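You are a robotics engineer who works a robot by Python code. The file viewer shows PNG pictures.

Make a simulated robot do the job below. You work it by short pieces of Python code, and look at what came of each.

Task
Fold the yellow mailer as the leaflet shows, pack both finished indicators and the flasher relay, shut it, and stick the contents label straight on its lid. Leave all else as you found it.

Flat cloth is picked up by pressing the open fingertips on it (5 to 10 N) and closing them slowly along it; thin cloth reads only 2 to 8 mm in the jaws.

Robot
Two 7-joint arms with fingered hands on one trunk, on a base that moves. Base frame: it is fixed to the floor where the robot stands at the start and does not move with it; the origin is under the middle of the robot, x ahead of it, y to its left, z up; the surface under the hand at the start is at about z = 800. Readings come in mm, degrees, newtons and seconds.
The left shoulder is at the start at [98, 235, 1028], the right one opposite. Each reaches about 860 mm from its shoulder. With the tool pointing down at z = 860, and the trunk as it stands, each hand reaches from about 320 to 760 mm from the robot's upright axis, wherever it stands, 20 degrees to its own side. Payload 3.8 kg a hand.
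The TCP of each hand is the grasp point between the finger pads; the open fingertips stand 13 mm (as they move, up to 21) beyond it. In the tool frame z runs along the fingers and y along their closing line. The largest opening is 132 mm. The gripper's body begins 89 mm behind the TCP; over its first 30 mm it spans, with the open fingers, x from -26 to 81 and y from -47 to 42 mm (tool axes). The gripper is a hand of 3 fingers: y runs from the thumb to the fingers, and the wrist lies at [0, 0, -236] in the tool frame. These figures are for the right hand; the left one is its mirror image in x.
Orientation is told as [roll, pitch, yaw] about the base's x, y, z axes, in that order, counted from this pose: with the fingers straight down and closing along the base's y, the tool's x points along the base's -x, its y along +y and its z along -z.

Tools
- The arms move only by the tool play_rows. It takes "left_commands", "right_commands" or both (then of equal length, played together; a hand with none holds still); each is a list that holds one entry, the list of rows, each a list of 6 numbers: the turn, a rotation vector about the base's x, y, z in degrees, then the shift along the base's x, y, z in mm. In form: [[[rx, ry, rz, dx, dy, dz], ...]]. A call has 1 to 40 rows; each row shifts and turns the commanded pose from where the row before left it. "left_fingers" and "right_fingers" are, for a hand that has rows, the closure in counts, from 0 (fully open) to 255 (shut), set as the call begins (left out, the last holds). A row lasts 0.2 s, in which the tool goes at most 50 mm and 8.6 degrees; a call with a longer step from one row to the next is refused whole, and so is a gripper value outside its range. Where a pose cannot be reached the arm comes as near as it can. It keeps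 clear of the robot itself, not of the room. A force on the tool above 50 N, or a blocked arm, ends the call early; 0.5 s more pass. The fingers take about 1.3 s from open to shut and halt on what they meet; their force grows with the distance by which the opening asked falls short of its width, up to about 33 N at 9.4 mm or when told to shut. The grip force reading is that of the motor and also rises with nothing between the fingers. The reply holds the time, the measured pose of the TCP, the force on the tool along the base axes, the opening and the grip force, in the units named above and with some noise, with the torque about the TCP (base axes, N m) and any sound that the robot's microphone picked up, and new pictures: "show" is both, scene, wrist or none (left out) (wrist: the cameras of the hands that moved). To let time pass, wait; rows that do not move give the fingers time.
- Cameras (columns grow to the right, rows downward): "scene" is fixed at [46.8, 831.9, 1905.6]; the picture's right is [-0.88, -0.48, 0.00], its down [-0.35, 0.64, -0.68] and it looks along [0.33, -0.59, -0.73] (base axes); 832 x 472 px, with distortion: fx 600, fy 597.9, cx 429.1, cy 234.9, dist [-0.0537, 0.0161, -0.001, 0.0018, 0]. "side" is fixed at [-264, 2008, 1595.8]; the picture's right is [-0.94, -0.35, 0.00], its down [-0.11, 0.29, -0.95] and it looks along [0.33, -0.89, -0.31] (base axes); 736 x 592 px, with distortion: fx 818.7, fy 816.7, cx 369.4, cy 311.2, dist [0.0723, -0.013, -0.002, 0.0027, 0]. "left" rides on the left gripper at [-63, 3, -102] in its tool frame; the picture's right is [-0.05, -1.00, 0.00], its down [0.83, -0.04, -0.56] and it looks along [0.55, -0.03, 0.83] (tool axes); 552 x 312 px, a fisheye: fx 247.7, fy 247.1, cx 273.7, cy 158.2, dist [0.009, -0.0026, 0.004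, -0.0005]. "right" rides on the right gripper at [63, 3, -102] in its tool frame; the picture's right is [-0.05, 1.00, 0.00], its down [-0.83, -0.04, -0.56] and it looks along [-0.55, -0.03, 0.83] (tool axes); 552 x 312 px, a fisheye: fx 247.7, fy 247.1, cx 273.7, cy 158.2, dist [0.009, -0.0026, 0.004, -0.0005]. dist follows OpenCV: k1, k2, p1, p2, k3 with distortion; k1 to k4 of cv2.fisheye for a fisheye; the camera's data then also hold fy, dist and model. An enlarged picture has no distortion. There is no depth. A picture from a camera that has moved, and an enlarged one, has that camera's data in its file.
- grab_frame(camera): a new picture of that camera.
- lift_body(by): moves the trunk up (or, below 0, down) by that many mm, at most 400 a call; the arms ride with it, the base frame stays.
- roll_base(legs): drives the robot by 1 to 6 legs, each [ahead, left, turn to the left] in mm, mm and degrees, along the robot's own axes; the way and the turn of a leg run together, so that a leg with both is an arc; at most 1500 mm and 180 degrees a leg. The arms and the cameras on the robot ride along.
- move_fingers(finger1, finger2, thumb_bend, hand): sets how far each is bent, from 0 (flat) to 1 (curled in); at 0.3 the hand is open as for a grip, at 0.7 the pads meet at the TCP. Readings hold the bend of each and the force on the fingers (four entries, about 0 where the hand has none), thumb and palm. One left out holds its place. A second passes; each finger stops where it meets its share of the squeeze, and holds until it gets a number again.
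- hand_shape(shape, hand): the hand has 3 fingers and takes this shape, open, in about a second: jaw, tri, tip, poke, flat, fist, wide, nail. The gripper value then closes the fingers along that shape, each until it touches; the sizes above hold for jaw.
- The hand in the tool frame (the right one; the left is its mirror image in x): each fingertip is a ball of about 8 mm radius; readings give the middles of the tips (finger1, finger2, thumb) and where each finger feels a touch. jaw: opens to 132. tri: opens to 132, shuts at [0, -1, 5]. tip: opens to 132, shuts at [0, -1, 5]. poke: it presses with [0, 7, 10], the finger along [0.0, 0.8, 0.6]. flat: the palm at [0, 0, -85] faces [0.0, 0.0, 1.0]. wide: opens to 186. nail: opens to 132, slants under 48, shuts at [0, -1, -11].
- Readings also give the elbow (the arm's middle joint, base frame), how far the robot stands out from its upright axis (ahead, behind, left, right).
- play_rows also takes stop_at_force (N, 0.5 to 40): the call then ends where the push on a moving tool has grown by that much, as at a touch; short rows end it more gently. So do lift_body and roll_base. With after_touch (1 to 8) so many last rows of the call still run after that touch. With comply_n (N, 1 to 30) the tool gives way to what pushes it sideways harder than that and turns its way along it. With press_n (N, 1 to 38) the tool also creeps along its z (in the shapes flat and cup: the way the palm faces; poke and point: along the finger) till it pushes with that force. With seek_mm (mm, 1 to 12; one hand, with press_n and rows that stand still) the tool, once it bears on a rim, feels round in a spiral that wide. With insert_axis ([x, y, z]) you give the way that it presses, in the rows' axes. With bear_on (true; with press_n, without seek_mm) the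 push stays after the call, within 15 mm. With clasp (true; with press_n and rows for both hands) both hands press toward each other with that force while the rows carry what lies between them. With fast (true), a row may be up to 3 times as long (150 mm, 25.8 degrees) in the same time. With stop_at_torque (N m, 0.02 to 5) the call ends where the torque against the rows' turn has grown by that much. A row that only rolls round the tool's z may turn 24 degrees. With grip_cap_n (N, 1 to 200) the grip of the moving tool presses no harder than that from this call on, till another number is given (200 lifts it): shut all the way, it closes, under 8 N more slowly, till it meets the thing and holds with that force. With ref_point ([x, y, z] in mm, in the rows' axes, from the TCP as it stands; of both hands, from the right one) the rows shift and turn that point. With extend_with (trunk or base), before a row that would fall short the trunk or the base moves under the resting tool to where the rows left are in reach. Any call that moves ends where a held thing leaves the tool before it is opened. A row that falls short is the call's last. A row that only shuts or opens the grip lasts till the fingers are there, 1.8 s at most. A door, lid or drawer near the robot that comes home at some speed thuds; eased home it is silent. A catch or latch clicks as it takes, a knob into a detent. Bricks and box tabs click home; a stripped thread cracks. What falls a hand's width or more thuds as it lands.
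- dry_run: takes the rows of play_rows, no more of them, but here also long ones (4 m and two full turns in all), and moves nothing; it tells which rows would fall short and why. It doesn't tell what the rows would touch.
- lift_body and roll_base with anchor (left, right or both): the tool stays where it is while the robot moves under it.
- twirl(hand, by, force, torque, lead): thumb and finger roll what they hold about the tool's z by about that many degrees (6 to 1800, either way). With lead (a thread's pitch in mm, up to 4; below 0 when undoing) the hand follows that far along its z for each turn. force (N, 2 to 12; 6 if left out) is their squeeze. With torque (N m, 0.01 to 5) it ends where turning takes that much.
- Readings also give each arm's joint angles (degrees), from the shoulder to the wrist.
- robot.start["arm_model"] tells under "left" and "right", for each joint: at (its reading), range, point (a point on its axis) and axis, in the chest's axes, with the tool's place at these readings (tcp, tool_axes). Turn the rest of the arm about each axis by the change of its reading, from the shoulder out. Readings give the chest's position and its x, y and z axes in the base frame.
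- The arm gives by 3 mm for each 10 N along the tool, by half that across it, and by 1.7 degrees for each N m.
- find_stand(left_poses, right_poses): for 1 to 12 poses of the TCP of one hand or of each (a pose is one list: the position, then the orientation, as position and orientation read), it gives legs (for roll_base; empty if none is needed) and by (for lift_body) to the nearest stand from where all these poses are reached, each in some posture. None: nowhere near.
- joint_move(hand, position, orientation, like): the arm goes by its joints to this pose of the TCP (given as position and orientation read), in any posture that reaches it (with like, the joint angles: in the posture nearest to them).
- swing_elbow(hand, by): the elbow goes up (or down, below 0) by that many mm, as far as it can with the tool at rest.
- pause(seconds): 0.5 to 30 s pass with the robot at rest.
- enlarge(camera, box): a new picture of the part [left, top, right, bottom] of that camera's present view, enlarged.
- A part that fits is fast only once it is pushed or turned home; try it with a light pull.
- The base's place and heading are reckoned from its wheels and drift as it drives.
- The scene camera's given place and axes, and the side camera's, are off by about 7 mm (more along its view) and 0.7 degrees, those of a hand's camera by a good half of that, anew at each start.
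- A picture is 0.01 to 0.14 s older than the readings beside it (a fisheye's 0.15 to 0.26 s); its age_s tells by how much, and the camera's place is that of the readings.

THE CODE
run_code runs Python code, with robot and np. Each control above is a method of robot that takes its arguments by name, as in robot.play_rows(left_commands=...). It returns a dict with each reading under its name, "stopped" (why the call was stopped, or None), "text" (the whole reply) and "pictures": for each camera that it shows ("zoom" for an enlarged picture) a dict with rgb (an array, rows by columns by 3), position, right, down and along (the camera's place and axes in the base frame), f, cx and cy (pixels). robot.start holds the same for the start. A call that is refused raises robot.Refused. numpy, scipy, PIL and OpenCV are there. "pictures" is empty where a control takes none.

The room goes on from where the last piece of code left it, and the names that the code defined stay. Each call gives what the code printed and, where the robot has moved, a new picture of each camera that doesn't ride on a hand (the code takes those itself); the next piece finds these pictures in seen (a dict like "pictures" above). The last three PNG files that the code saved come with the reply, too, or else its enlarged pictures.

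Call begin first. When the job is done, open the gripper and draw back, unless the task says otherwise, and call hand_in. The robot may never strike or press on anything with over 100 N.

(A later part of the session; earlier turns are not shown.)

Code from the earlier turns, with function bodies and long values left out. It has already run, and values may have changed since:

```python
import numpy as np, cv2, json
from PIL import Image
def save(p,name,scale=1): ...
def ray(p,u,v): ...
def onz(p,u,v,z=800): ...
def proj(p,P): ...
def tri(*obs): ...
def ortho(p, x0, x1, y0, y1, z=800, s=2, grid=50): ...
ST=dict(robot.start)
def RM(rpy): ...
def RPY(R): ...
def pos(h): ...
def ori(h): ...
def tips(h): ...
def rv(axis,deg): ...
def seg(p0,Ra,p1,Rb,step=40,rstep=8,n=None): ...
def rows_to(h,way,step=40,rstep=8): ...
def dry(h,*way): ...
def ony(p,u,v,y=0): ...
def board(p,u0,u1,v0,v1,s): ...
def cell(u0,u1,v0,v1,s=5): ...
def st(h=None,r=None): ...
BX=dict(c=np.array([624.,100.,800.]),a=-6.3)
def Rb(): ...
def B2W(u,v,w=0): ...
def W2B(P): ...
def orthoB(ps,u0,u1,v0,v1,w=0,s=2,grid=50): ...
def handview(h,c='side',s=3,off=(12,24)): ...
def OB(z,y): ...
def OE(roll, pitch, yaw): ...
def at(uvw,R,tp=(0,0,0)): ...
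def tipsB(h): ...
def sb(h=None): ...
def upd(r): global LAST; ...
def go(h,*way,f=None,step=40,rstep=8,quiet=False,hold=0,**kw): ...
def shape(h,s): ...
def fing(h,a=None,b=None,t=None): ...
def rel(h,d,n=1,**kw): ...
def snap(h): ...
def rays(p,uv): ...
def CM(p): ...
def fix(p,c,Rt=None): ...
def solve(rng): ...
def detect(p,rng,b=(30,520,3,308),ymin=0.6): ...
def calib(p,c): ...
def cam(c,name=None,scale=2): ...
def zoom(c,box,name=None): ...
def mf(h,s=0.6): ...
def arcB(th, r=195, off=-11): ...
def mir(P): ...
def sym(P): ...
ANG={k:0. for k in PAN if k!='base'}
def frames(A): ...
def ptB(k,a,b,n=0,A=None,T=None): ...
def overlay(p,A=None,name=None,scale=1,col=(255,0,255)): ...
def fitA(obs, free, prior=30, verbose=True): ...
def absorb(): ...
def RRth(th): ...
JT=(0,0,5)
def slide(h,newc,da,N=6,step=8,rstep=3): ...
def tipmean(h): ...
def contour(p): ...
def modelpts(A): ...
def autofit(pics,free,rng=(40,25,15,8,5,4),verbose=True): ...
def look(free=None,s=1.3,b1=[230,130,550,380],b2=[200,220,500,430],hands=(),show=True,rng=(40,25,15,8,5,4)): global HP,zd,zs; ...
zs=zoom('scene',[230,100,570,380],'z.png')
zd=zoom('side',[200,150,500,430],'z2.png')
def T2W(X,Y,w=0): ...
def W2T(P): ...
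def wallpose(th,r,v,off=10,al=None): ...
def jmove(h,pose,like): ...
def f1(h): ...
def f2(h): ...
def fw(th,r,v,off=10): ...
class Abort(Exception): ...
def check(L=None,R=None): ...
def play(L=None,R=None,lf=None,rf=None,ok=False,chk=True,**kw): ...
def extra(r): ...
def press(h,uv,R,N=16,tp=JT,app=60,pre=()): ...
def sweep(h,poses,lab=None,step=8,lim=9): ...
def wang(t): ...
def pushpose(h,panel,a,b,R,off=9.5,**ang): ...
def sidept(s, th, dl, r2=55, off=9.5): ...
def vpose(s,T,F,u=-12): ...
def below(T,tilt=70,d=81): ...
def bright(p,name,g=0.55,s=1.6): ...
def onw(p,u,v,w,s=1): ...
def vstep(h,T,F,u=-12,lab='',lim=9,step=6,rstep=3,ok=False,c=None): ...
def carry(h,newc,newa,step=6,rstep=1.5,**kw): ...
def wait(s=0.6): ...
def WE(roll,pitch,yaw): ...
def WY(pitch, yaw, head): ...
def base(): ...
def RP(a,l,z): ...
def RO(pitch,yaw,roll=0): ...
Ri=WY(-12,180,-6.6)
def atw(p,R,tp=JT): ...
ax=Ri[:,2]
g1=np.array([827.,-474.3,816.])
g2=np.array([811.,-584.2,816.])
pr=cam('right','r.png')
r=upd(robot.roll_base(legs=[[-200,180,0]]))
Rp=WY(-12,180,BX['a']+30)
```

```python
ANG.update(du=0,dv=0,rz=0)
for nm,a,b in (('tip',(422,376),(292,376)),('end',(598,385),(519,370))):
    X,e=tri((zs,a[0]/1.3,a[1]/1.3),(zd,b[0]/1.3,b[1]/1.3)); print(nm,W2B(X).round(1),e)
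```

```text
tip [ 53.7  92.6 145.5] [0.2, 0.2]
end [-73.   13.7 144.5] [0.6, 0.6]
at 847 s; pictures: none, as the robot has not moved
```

```python
go('right',at((-24,35,130),Rp,JT),at((-24,35,40),Rp,JT),step=10,stop_at_force=3)
go('right',at((-24,35,13),Rp,JT),step=2,stop_at_force=1.5,ok=True); print(mf('right'))
rel('right',(0,0,0),4,f=140,ok=True)
wait(0.5); pr=cam('right','r.png')
go('right',at((-24,35,70),Rp,JT),at((-35,30,160),Rp,JT),step=12,stop_at_force=4)
wait(0.5); pr=cam('right','r2.png'); zs=zoom('scene',[270,170,480,360],'z.png')
```

```text
R tcp [-23.6  35.   44.8] tips [ 1.9 17.4 42.4] [-20.9   8.1  37.8] [-37.5  60.8  40.8] F [ 0.1  0.6 -0.9] ff [7.1, 3.8] [11.3, 0.0] J [128  40 -99  76 -81  67 -39] el [-154 -269  347]
   >> stopped in row 13 (right hand): the force on the tool changed by as much as was asked; the commanded pose now lies on the row's line, as far along as the tool got
R tcp [-25.2  35.1  24.1] tips [ 0.2 15.6 22.6] [-22.7   8.2  17.1] [-38.4  60.1  20. ] F [ 0.4 -0.7 -0.1] ff [6.7, 4.8] [11.9, 0.0] J [ 126   39 -100   76  -82   65  -38] el [-153 -267  332]
[0.3 0.  0.4]
R tcp [-25.3  35.1  24. ] tips [ 5.4  8.  21.1] [-15.5  -2.9  17.5] [-44.5  69.4  20.6] F [ 0.   0.1 -0. ] ff [0.0, 0.1] [0.0, 0.1] J [ 126   39 -100   76  -82   65  -38] el [-153 -267  332]
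R tcp [-35.7  29.8 164.9] tips [ -5.1   2.7 161.6] [-26.   -8.2 158. ] [-54.9  64.1 161.9] F [-0.5 -0.3  0. ] ff [0.0, 0.1] [0.1, 0.0] J [137  44 -93  76 -75  79 -42] el [-169 -285  400]
at 864 s; pictures: scene, side, r.png, r2.png, z.png
```

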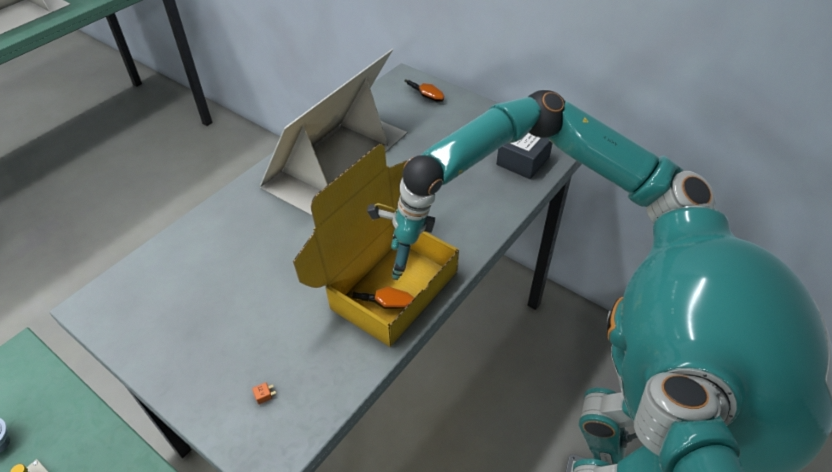

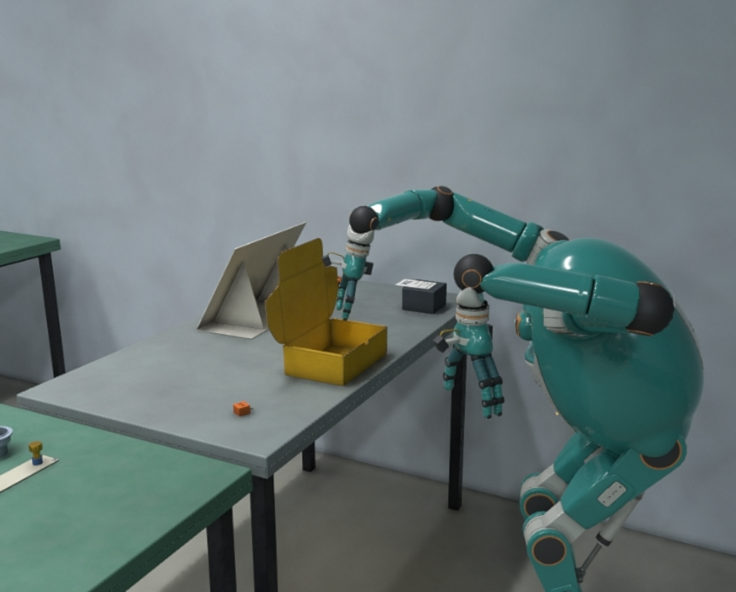

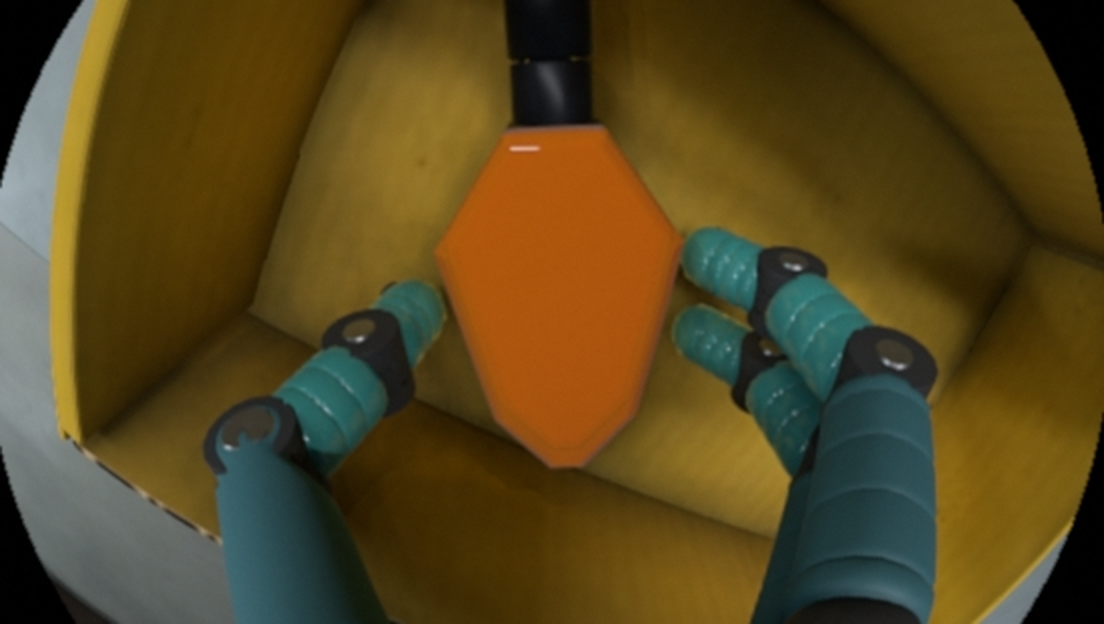

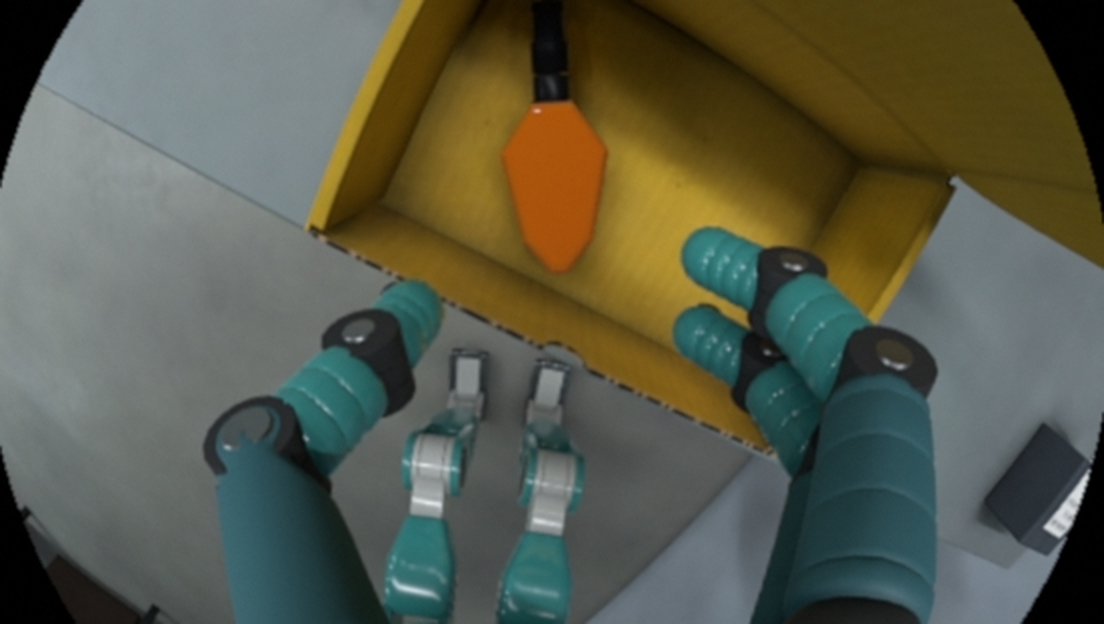

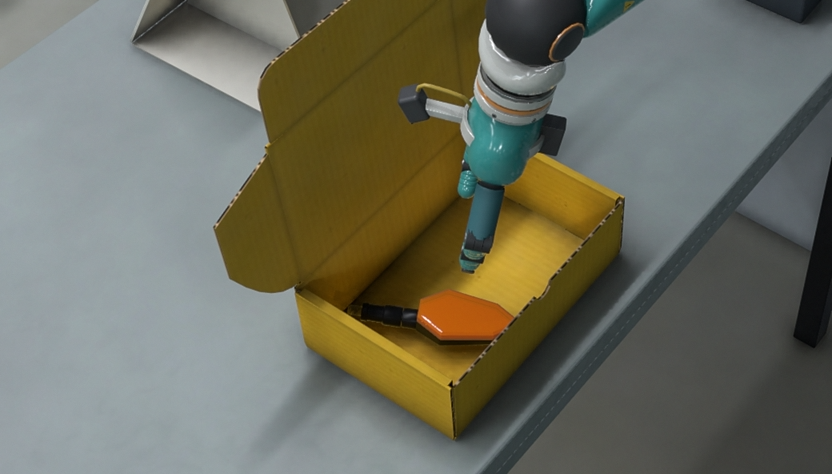

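```python
go('right',at((-45,-250,160),Rp,JT),atw([414,-291,960],WY(-12,180,8)),step=30)
r=upd(robot.roll_base(legs=[[200,-180,0]])); extra(r); print(base())
go('right',atw([760,-560,920],Ri),atw(g2-ax*45,Ri),f=118,step=25,stop_at_force=6); wait(0.5)
pr=cam('right','r.png')
Image.fromarray(ortho(pr,740,900,-670,-510,z=829,s=4)).save('o.png'); print(pos('right'))
```

```text
R tcp [ -60.4 -420.1  164. ] tips [ -38.6 -454.8  160.9] [ -61.8 -459.4  157.5] [ -69.1 -381.8  160.7] F [-0.4 -0.1  0.3] ff [0.1, 0.1] [0.0, 0.0] J [133 115 -93 113 -79  86 -59] el [-336 -618  358]
[112.6, -90.6, 12.9]
R tcp [ 352.5 -673.3   65.2] tips [ 364.5 -717.3   61.9] [ 340.1 -716.2   58.1] [ 354.2 -628.9   61. ] F [-0.4  0.6  0.6] ff [0.1, 0.1] [0.1, 0.0] J [ 113   94 -102   58  -68   69  -85] el [   9 -667  335]
[ 800.1 -582.7  865.4]
at 882 s; pictures: scene, side, r.png, o.png
```

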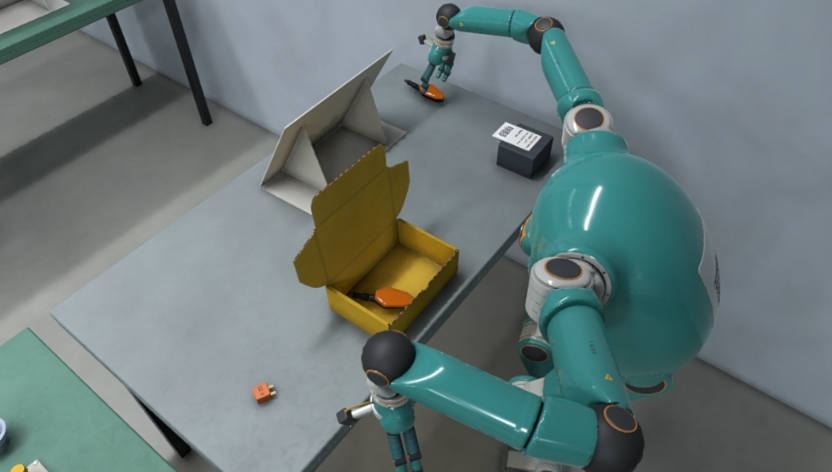

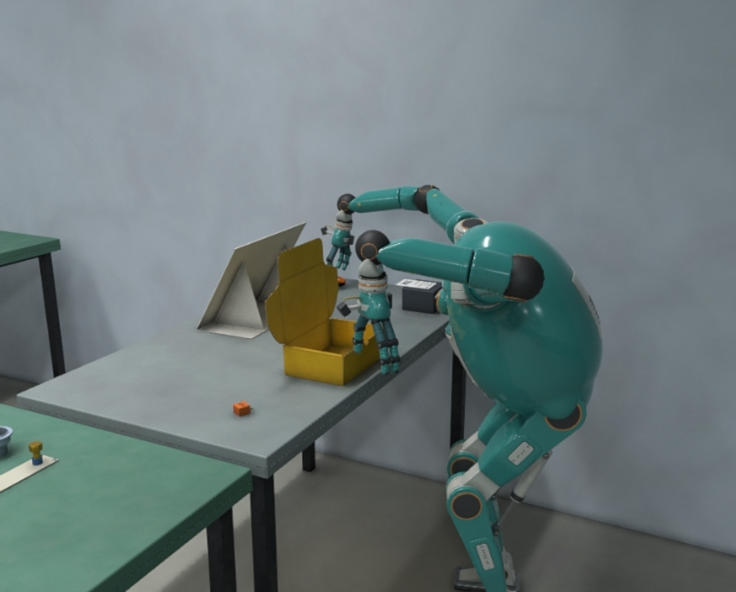

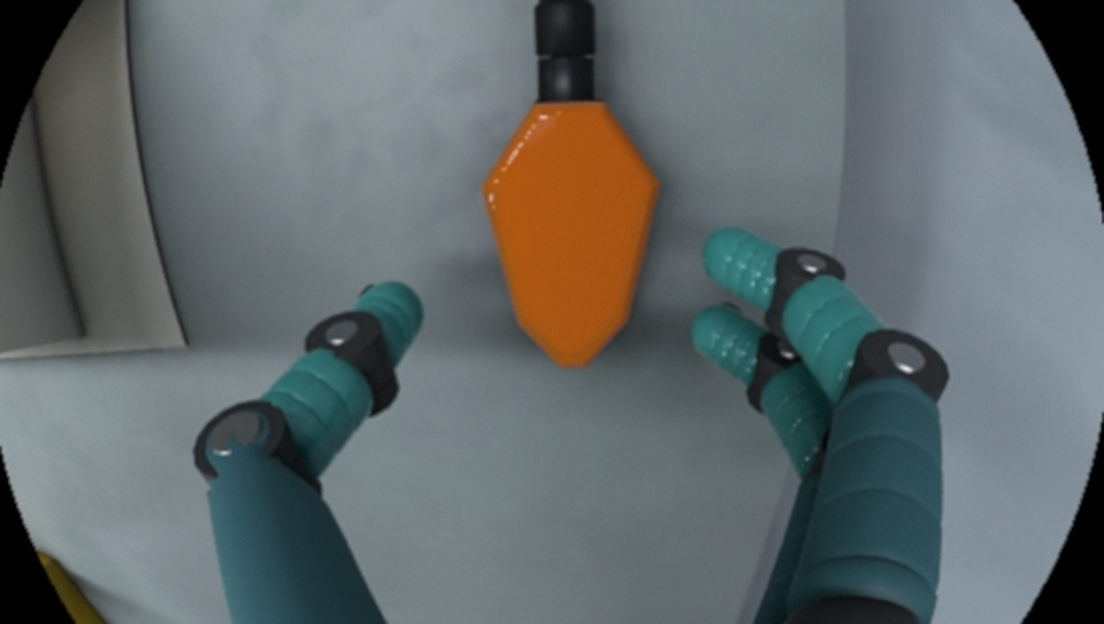

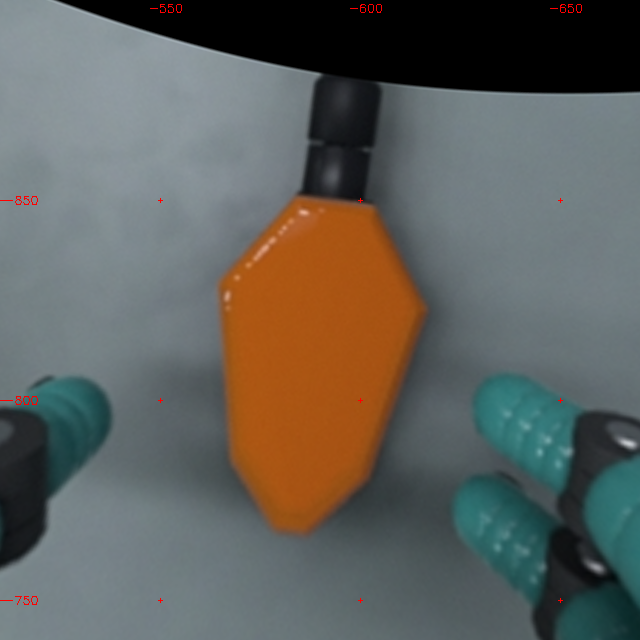

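```python
g2=np.array([809.8,-588.7,816.])
go('right',atw(g2-ax*30,Ri),atw(g2,Ri),step=8,stop_at_force=4)
rel('right',(0,0,0),1,f=255,grip_cap_n=12,ok=True); wait(0.5)
print(ST['right_grip_width'],ST['right_gripper_force'],ST['right_finger forces'],ST['right_touch'])
go('right',atw(g2+np.array([0,0,30]),Ri),step=8); print(mf('right',0.6),ST['right_grip_width'])
assert 34<ST['right_grip_width']<46
go('right',atw([770,-570,900],Ri),atw([650,-420,960],WY(-12,180,8)),step=25)
r=upd(robot.roll_base(legs=[[-200,180,0]])); extra(r); print(base())
go('right',at((-45,-250,160),Rp,JT),at((-30,-45,140),Rp,JT),step=25,stop_at_force=8)
print(ST['right_grip_width']); wait(0.5)
HP=[cam('right')]; ANG.update(du=0,dv=0,rz=0)
autofit(HP,['du','dv','rz'],(15,8,5,4)); Image.fromarray(overlay(HP[0],scale=2)).save('h.png')
zs=zoom('scene',[270,170,480,360],'z.png'); zd=zoom('side',[250,250,420,400],'z2.png')
```

```text
R tcp [ 361.8 -678.2   23.7] tips [ 373.4 -722.3   20.8] [ 349.2 -721.1   16.8] [ 363.9 -633.9   19.2] F [-0.5  0.8  0. ] ff [0.0, 0.0] [0.0, 0.0] J [ 107   90 -102   54  -65   63  -87] el [  20 -656  317]
R tcp [ 361.6 -678.5   23.7] tips [ 374.5 -709.1   20.4] [ 351.  -703.4   15.9] [ 363.5 -646.    19.5] F [-0.2 -0.  -0.1] ff [0.5, 1.5] [2.0, 0.0] J [ 107   90 -102   55  -66   63  -87] el [  20 -656  317]
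40.3 11.8 [6.0, 5.2, 0.0, 0.1, 11.5, 0.0] [[13.3, 23.9, 5.6], [-9.8, 19.8, 5.5], [1.0, -23.0, 3.9]]
R tcp [ 360.2 -679.4   50. ] tips [ 372.1 -709.3   47.5] [ 349.4 -703.8   43. ] [ 361.5 -649.7   46. ] F [-0.1 -0.3 -0.6] ff [6.1, 5.4] [11.5, 0.1] J [ 110   91 -100   54  -67   67  -88] el [  18 -659  325]
[-0.1  0.1 -0.6] 40.5
R tcp [ 185.9 -526.4  166.6] tips [ 204.8 -552.5  164.4] [ 181.4 -552.8  159.7] [ 179.9 -497.4  162.5] F [-0.7  0.  -1.3] ff [6.1, 5.3] [11.2, 0.0] J [129 115 -89 114 -79  86 -58] el [ -92 -727  358]
[-119.6, 40.5, 12.7]
R tcp [-31.1 -44.9 146.7] tips [ -5.6 -64.5 144.3] [-28.  -71.5 139.8] [-45.2 -17.8 143.4] F [ 0.2  0.6 -0.7] ff [5.7, 5.1] [10.8, 0.1] J [132  55 -88  89 -80  80 -40] el [-158 -356  379]
40.1
{'du': 4.6, 'dv': -3.3, 'rz': -0.7} n [(649, 765)] rms 0.73
at 909 s; pictures: scene, side, h.png, z.png, z2.png
```

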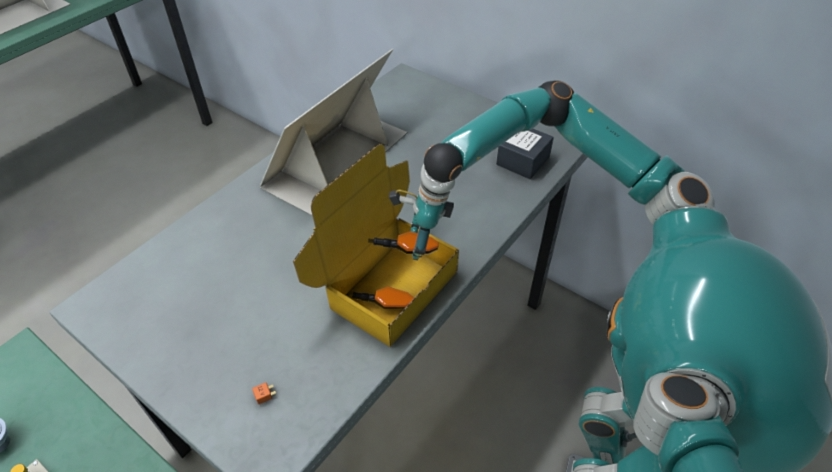

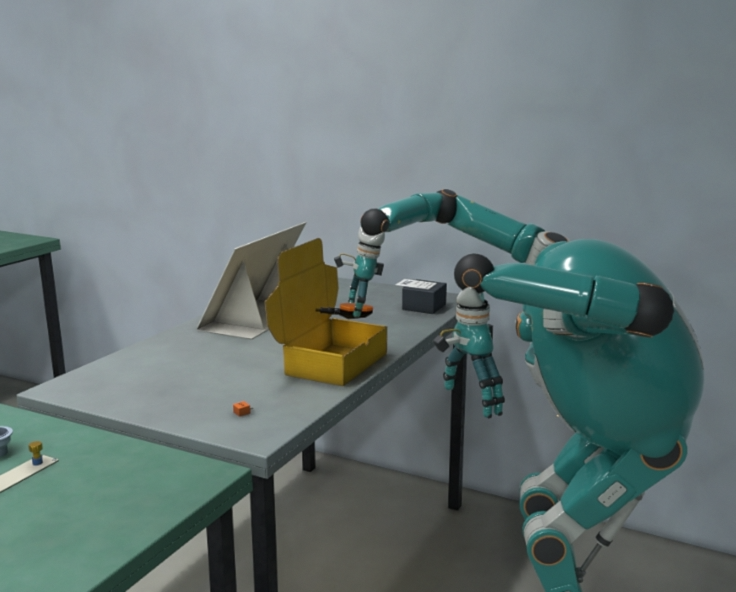

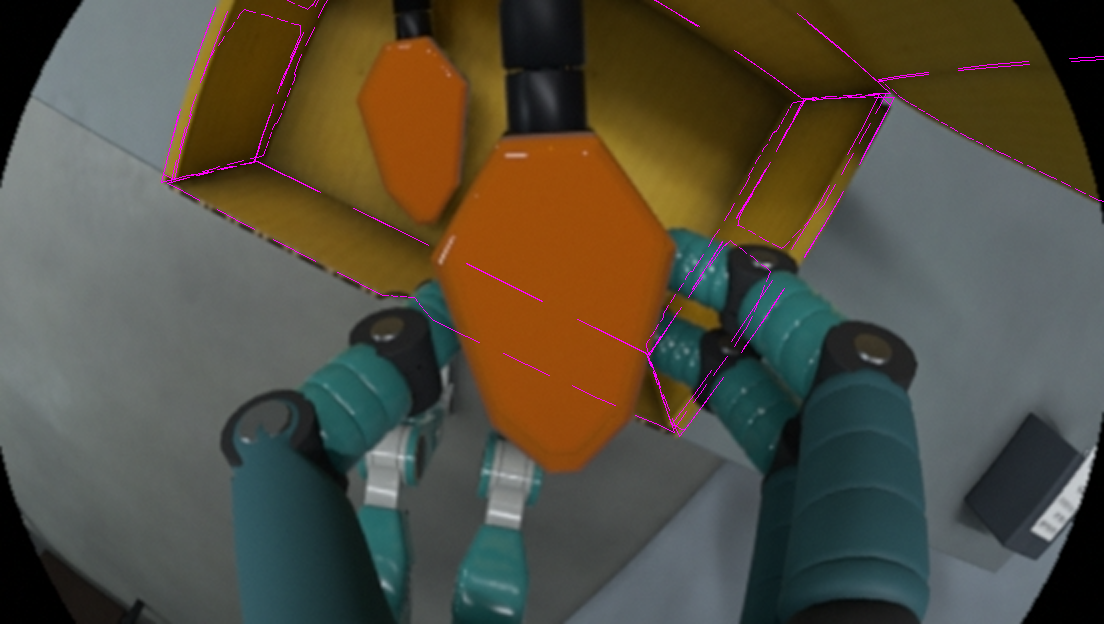

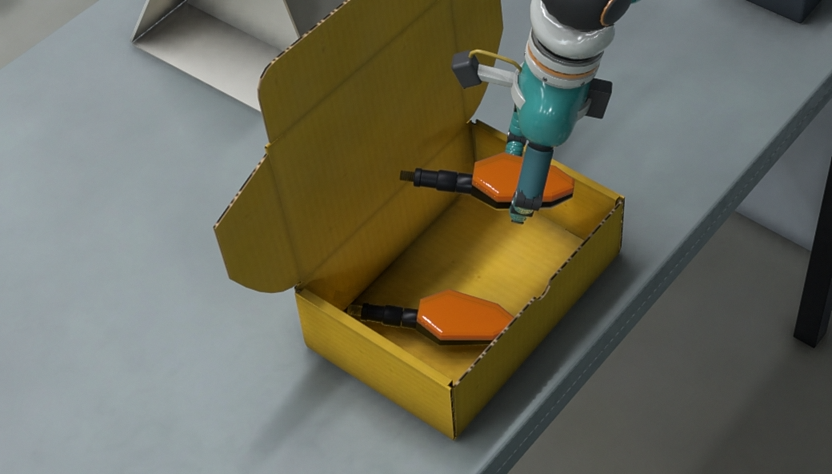

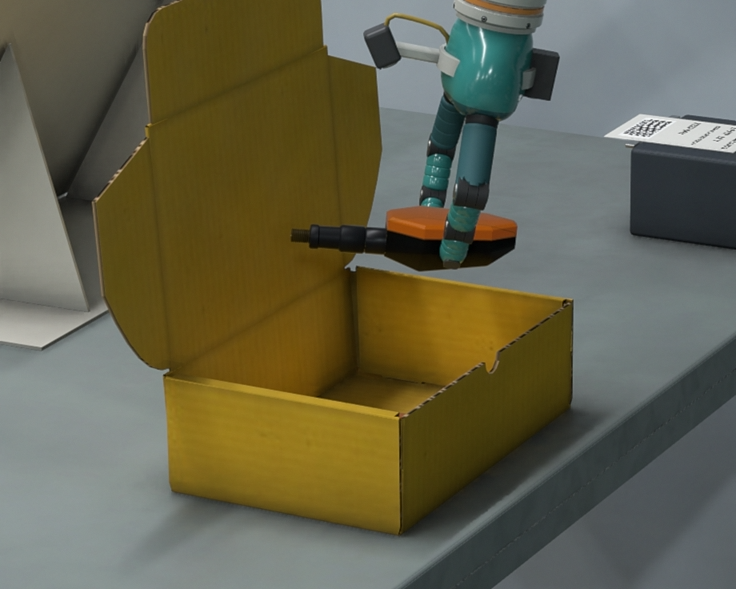

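```python
for nm,a,b in (('tip',(400,175),(291,235)),('end',(573,186),(517,232))):
    X,e=tri((zs,*a),(zd,*b)); print(nm,W2B(X).round(1),e)
go('right',at((-22,-51,130),Rp,JT),at((-22,-51,38),Rp,JT),step=10,stop_at_force=3)
go('right',at((-22,-51,13),Rp,JT),step=2,stop_at_force=1.5,ok=True); print(mf('right'))
print(tipsB('right')[:,2])
assert tipsB('right')[:,2].mean()<23
rel('right',(0,0,0),4,f=140,ok=True)
wait(0.5); pr=cam('right','r.png')
go('right',at((-22,-51,70),Rp,JT),at((-35,-55,160),Rp,JT),step=12,stop_at_force=4)
wait(0.5); pr=cam('right','r2.png'); zs=zoom('scene',[270,170,480,360],'z.png')
```

```text
tip [ 55.5  17.4 146.2] [0.4, 0.4]
end [-72.2 -60.7 143.7] [0.8, 0.8]
R tcp [-23.6 -50.2  42.4] tips [  2.  -69.7  40.1] [-20.4 -76.7  35.4] [-37.6 -23.1  39.2] F [-0.3  0.6 -0.8] ff [5.6, 5.1] [10.9, 0.1] J [123  55 -92  92 -88  70 -37] el [-147 -361  332]
   >> stopped in row 11 (right hand): the force on the tool changed by as much as was asked; the commanded pose now lies on the row's line, as far along as the tool got
R tcp [-22.8 -52.1  25. ] tips [  2.8 -71.7  22.7] [-19.6 -78.7  18. ] [-36.8 -25.   21.7] F [-0.1  0.7  1. ] ff [6.2, 5.0] [11.3, 0.0] J [122  54 -93  92 -89  68 -37] el [-145 -355  323]
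[-0.1 -0.3  0.3]
[22.6 18.1 21.7]
R tcp [-22.9 -52.1  24.9] tips [  7.1 -77.9  21.9] [-13.1 -89.7  16.9] [-41.5 -17.3  21. ] F [-0.   0.1  0.1] ff [0.0, 0.0] [0.0, 0.0] J [122  54 -93  91 -89  69 -37] el [-141 -358  323]
R tcp [-36.1 -54.7 165. ] tips [ -6.1 -80.5 162.1] [-26.2 -92.2 156.9] [-54.7 -19.8 161.1] F [-0.7  0.2  0.7] ff [0.0, 0.0] [0.0, 0.0] J [134  58 -87  91 -79  82 -40] el [-163 -367  385]
at 926 s; pictures: scene, side, r.png, r2.png, z.png
```

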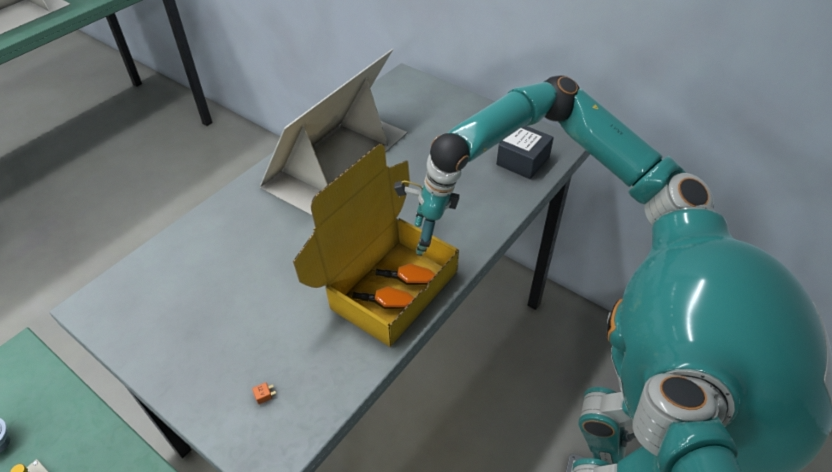

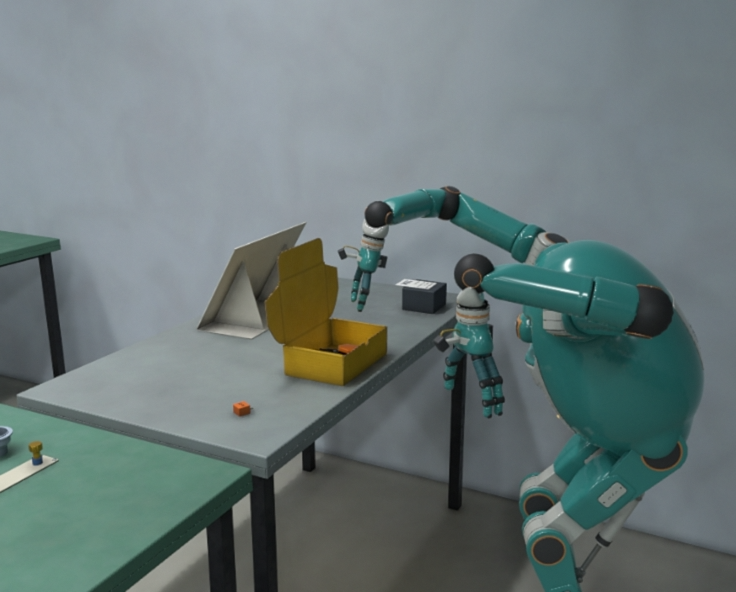

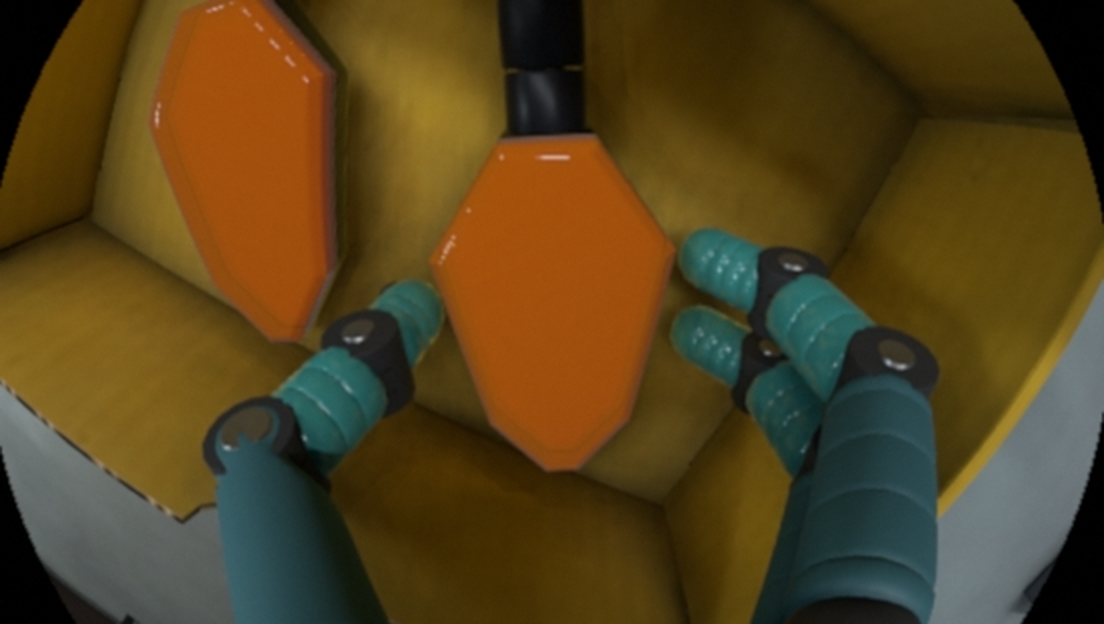

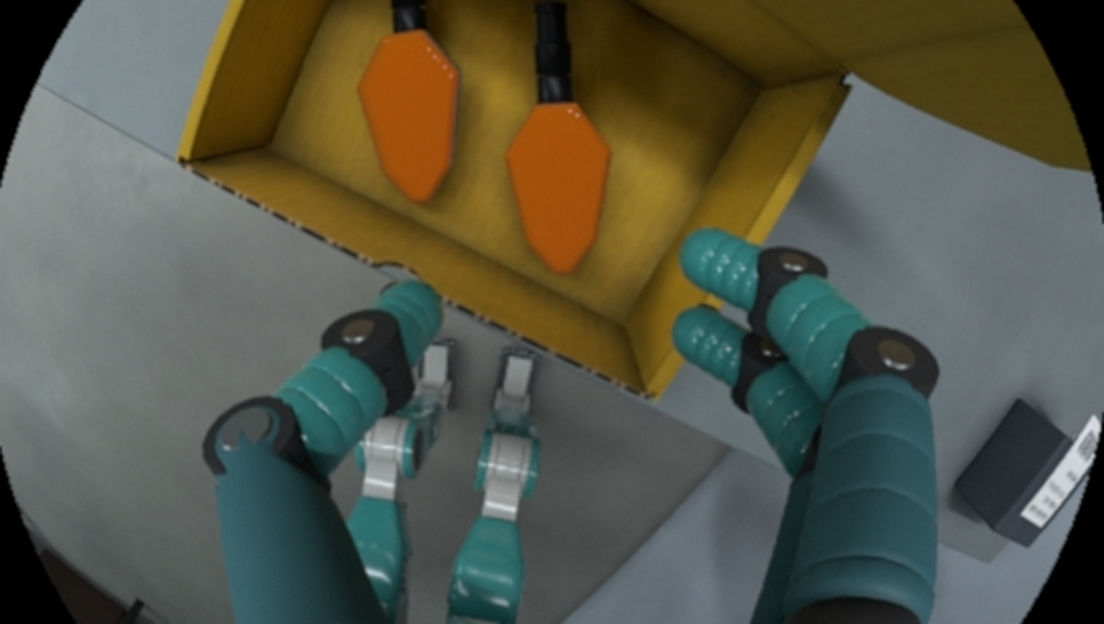

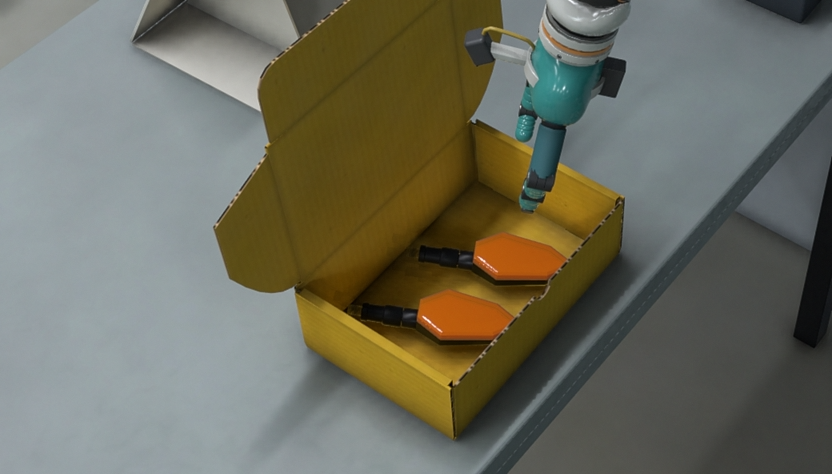

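```python
ANG.update(du=0,dv=0,rz=0)
go('right',at((-150,-150,200),OE(0,0,195)),step=30)
def drive_to(xy,hd,order='turnfirst'):
    x,y,h0=base(); d=np.array([xy[0]-x,xy[1]-y,0.])
    if order=='turnfirst':
        l=rv([0,0,1],-hd)@d; legs=[[0,0,hd-h0],[l[0],l[1],0]]
    else:
        l=rv([0,0,1],-h0)@d; legs=[[l[0],l[1],0],[0,0,hd-h0]]
    legs=[[float(v) for v in g] for g in legs if max(abs(g[0]),abs(g[1]))>2 or abs(g[2])>0.4]
    r=upd(robot.roll_base(legs=legs)); extra(r); print(base(),W2B(np.array([*base()[:2],800])).round(0))
drive_to(B2W(-580,0,0),BX['a'])
go('left',(np.array([450,520,980.]),WY(0,10,-5)),(np.array([585,482,900.]),WY(-10,0,-5)),f=60,step=30,stop_at_force=8)
wait(0.6); pl_=cam('left','l.png'); z1=zoom('scene',[230,365,300,420],'z.png')
Image.fromarray(ortho(pl_,550,650,430,530,z=828,s=6,grid=25)).save('o.png'); sb()
```

```text
R tcp [-149.5 -151.2  199.8] tips [-128.  -184.   194.3] [-151.  -190.3  194.1] [-159.4 -112.9  195.6] F [ 0.7 -0.2 -1.2] ff [0.0, 0.0] [0.0, 0.0] J [139  72 -85 111 -64  92 -18] el [-192 -444  413]
[-59.3, 174.9, -5.6] [-576.   -2.    0.]
L tcp [ 33.7 366.2  99.8] tips [ 45.9 424.2  96.8] [ 22.6 424.4  91.2] [ 35.3 307.3  95.3] F [-0.2  0.2 -0.3] ff [0.1, 0.0] [0.0, 0.0] J [110  81 -74  83 -86  83 -62] el [-285  479  317]
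L tcp [ 33.6 366.  100. ] tips [ 45.7 424.1  97. ] [ 22.3 424.3  91.5] [ 35.1 307.2  95.4] F [-0.3 -0.2 -0.1] ff [0.0, 0.0] [0.0, 0.0] J [110  81 -74  83 -86  83 -62] el [-285  479  317]
R tcp [-132.3 -156.8  199.6] tips [-122.2 -194.8  194. ] [-146.  -193.6  194. ] [-129.7 -117.4  195.4] F [-0.4 -0.1 -0.2] ff [0.0, 0.0] [0.1, 0.0] J [139  72 -84 111 -63  93 -18] el [-263 -424  408]
at 947 s; pictures: scene, side, l.png, z.png, o.png
```

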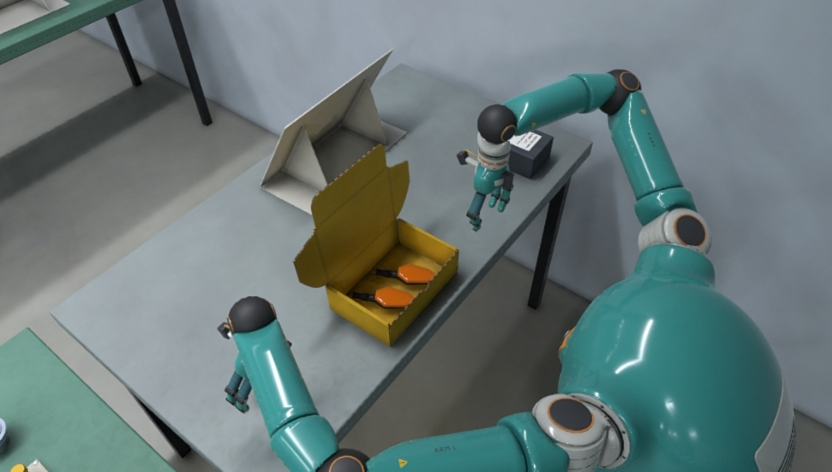

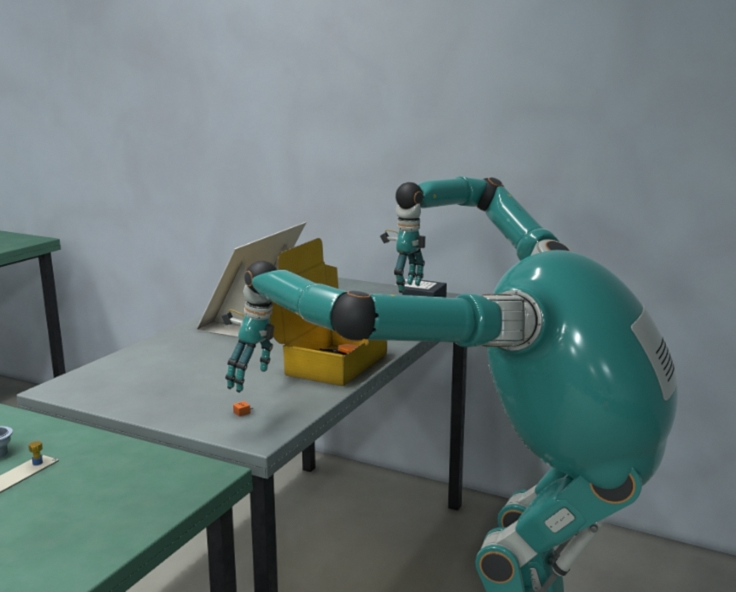

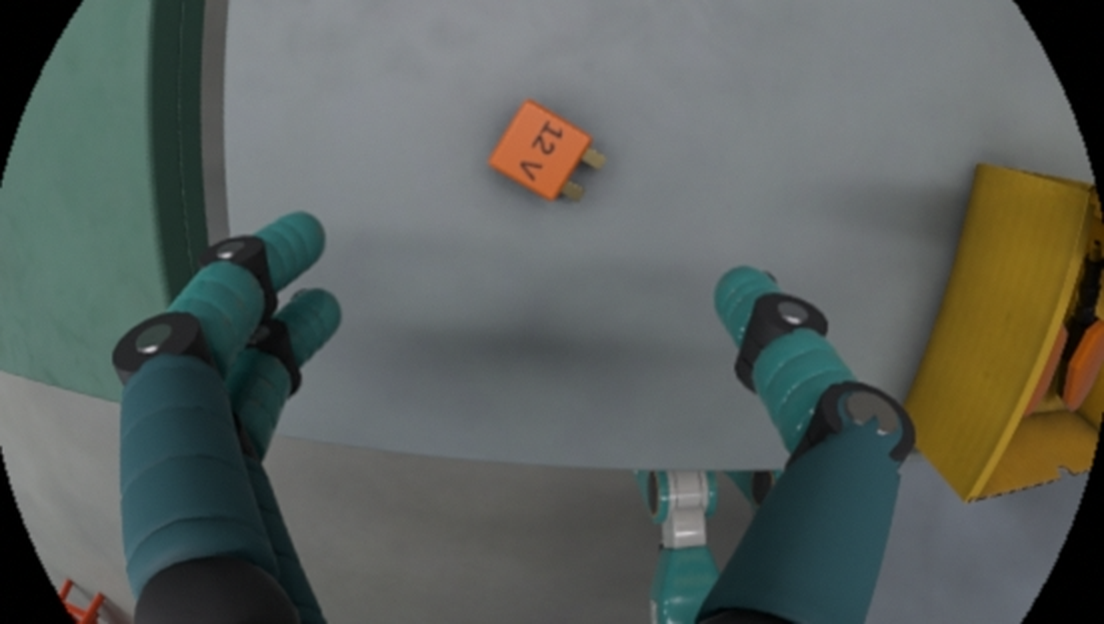

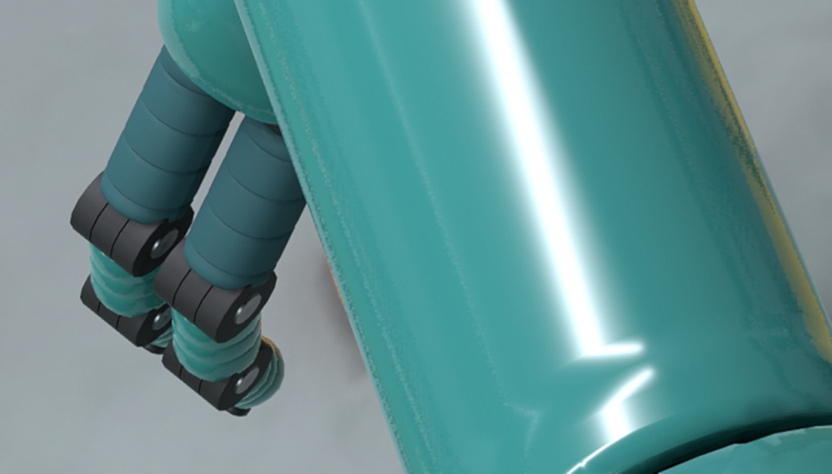

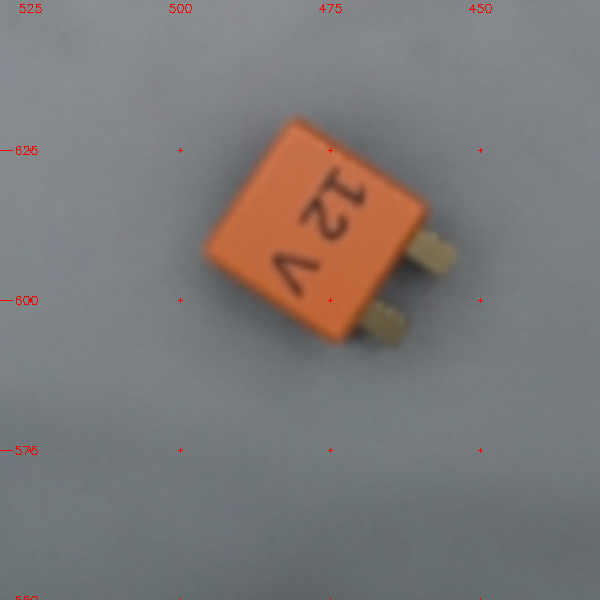

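```python
def toolpt(h,p,u,v,x0):
    o,w=ray(p,u,v); R=ori(h); o=R.T@(o-pos(h)); w=R.T@w
    return o+w*(x0-o[0])/w[0]
pr=cam('right','r.png')
print(ST['right_fingertips'],ST['right_bend'])
for nm,u,v,x0 in (('f dist',795,263,21),('f prox',893,353,23),('t dist',358,330,9),('t prox',240,428,11)):
    print(nm,toolpt('right',pr,u/2,v/2,x0).round(1))
print('closed, counts 233 picture:')
for nm,u,v,x0 in (('f dist',706,257,21),('f prox',829,341,23),('t dist',446,324,9),('t prox',313,406,11)):
    print(nm,toolpt('right',pr,u/2,v/2,x0).round(1))
print('counts 60')
for nm,u,v,x0 in (('f dist',852,268,21),('f prox',927,364,23),('t dist',293,335,9),('t prox',215,437,11)):
    print(nm,toolpt('right',pr,u/2,v/2,x0).round(1))
```

```text
[[12.2, 37.3, 5.6], [-11.7, 37.4, 5.7], [0.5, -39.5, 4.1]] [0.52, 0.52, 0.52]
f dist [ 21.   46.  -19.5]
f prox [ 23.   48.5 -50.8]
t dist [  9.  -41.1 -18.8]
t prox [ 11.  -53.4 -49.4]
closed, counts 233 picture:
f dist [ 21.   28.3 -16.5]
f prox [ 23.   38.8 -46.9]
t dist [  9.  -22.4 -17.9]
t prox [ 11.  -41.  -43.5]
counts 60
f dist [ 21.   58.4 -21.8]
f prox [ 23.   53.2 -54. ]
t dist [  9.  -56.5 -19.8]
t prox [ 11.  -57.7 -51.9]
at 947 s; pictures: r.png
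```

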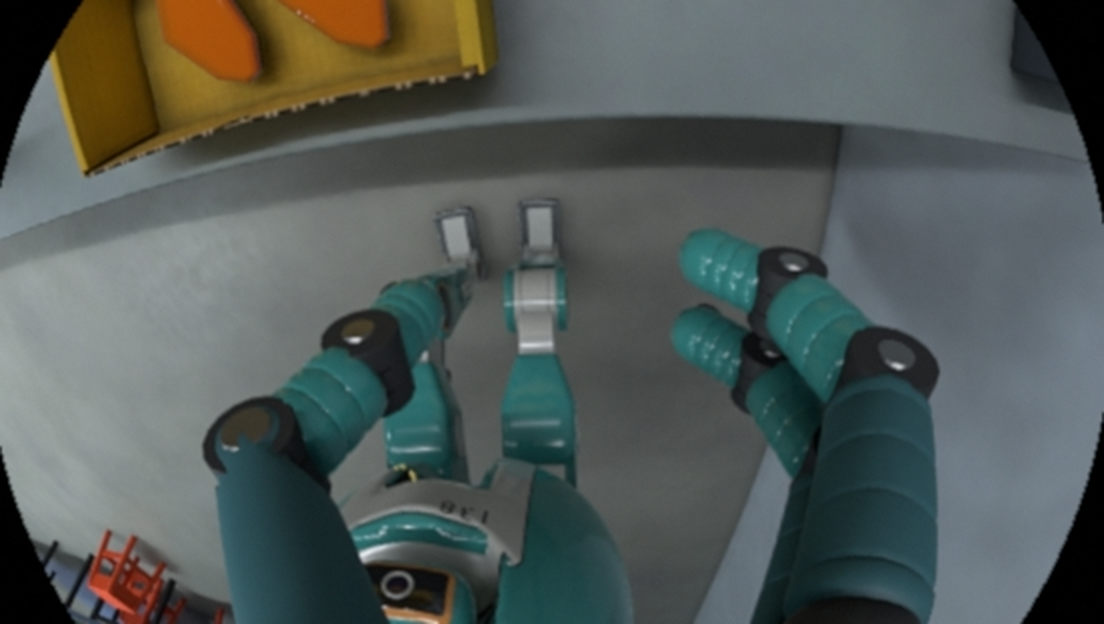

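```python
gr=np.array([611.3,477.3,812.])
for yw in (-125,55):
    Rg=WY(0,yw,0); Rq=OE(0,0,-62)
    way=[atw(gr+[0,0,80],WY(0,yw/2,0)),atw(gr+[0,0,60],Rg),atw(gr,Rg),atw(gr+[0,0,120],Rg),at((-40,260,150),OE(0,0,-30),JT),at((-20,0,150),Rq,JT),at((14,-78,100),Rq,JT),at((18,-80,14),Rq,JT)]
    try: check(L=rows_to('left',way[:4],45,8.5)); print(yw,'grasp ok')
    except Exception as e: print(yw,e)
print([ (k,v) for k,v in ST.items() if 'allow' in k])
way=[at((-40,260,150),OE(0,0,-30),JT),at((-20,0,150),Rq,JT),at((14,-78,100),Rq,JT),at((18,-80,14),Rq,JT)]
go('right',at((-190,-330,200),OE(0,0,175)),step=30)
try: check(L=rows_to('left',way,45,8.5)); print('place ok')
except Exception as e: print(e)
```

```text
-125 left hand would fall short: row 13, 14, 15, 20 (row 13: joint 7 at its end (1 is at the shoulder); short by 1.0 mm and 4.0 degrees; another posture of the arm reaches the last pose; with extend_with the robot looks for a place from which the rows are in reach)
left 
55 grasp ok
[("right joints allow a turn about the tool's z of", [200.0, -160.0]), ("left joints allow a turn about the tool's z of", [110.0, -230.0])]
R tcp [-190.4 -329.6  200.6] tips [-181.4 -367.8  194.9] [-205.2 -365.9  194.8] [-186.5 -290.3  196.6] F [ 0.4  0.6 -0.2] ff [0.0, 0.0] [0.0, 0.1] J [135 104 -82 122 -64 100 -37] el [-402 -528  376]
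place ok
at 949 s; pictures: scene, side
```

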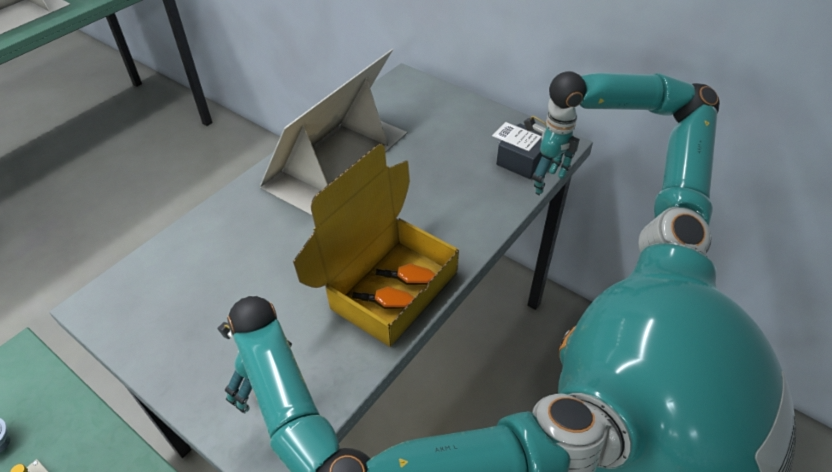

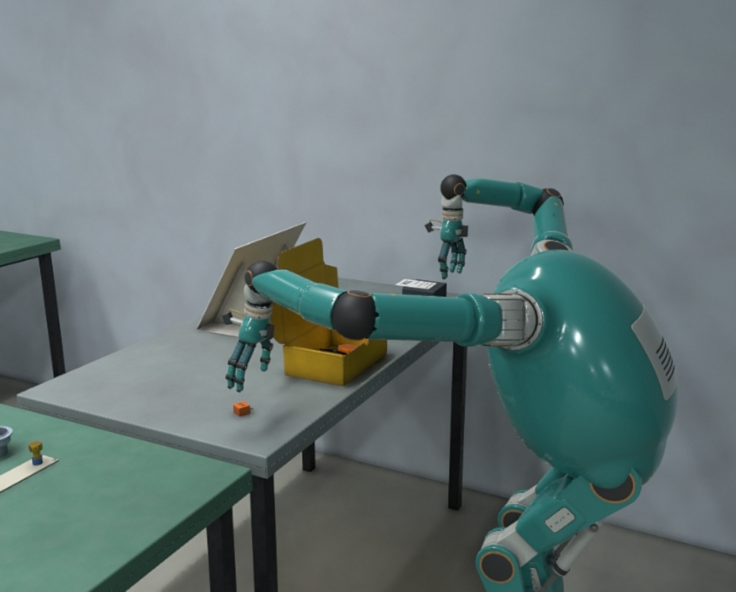

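```python
Rg=WY(0,55,0)
go('left',atw(gr+[0,0,80],WY(0,25,0)),atw(gr+[0,0,35],Rg),f=165,step=20,stop_at_force=5)
wait(0.6); pl_=cam('left','l.png')
im=np.hstack([ortho(pl_,560,660,430,530,z=z,s=5,grid=25) for z in (818,824)]); Image.fromarray(im).save('o.png')
print(tips('left').round(1))
```

```text
L tcp [ 63.6 363.5  51.6] tips [ 42.3 389.   47.2] [ 30.6 368.3  46.8] [ 92.  347.6  48.6] F [ 0.1 -0.2 -0.3] ff [0.1, 0.0] [0.1, 0.0] J [111  67 -80  60 -82  88 -11] el [-229  426  294]
[[593.9 504.5 847.4]
 [580.2 485.1 847. ]
 [639.2 458.4 848.6]]
at 953 s; pictures: scene, side, l.png, o.png
```

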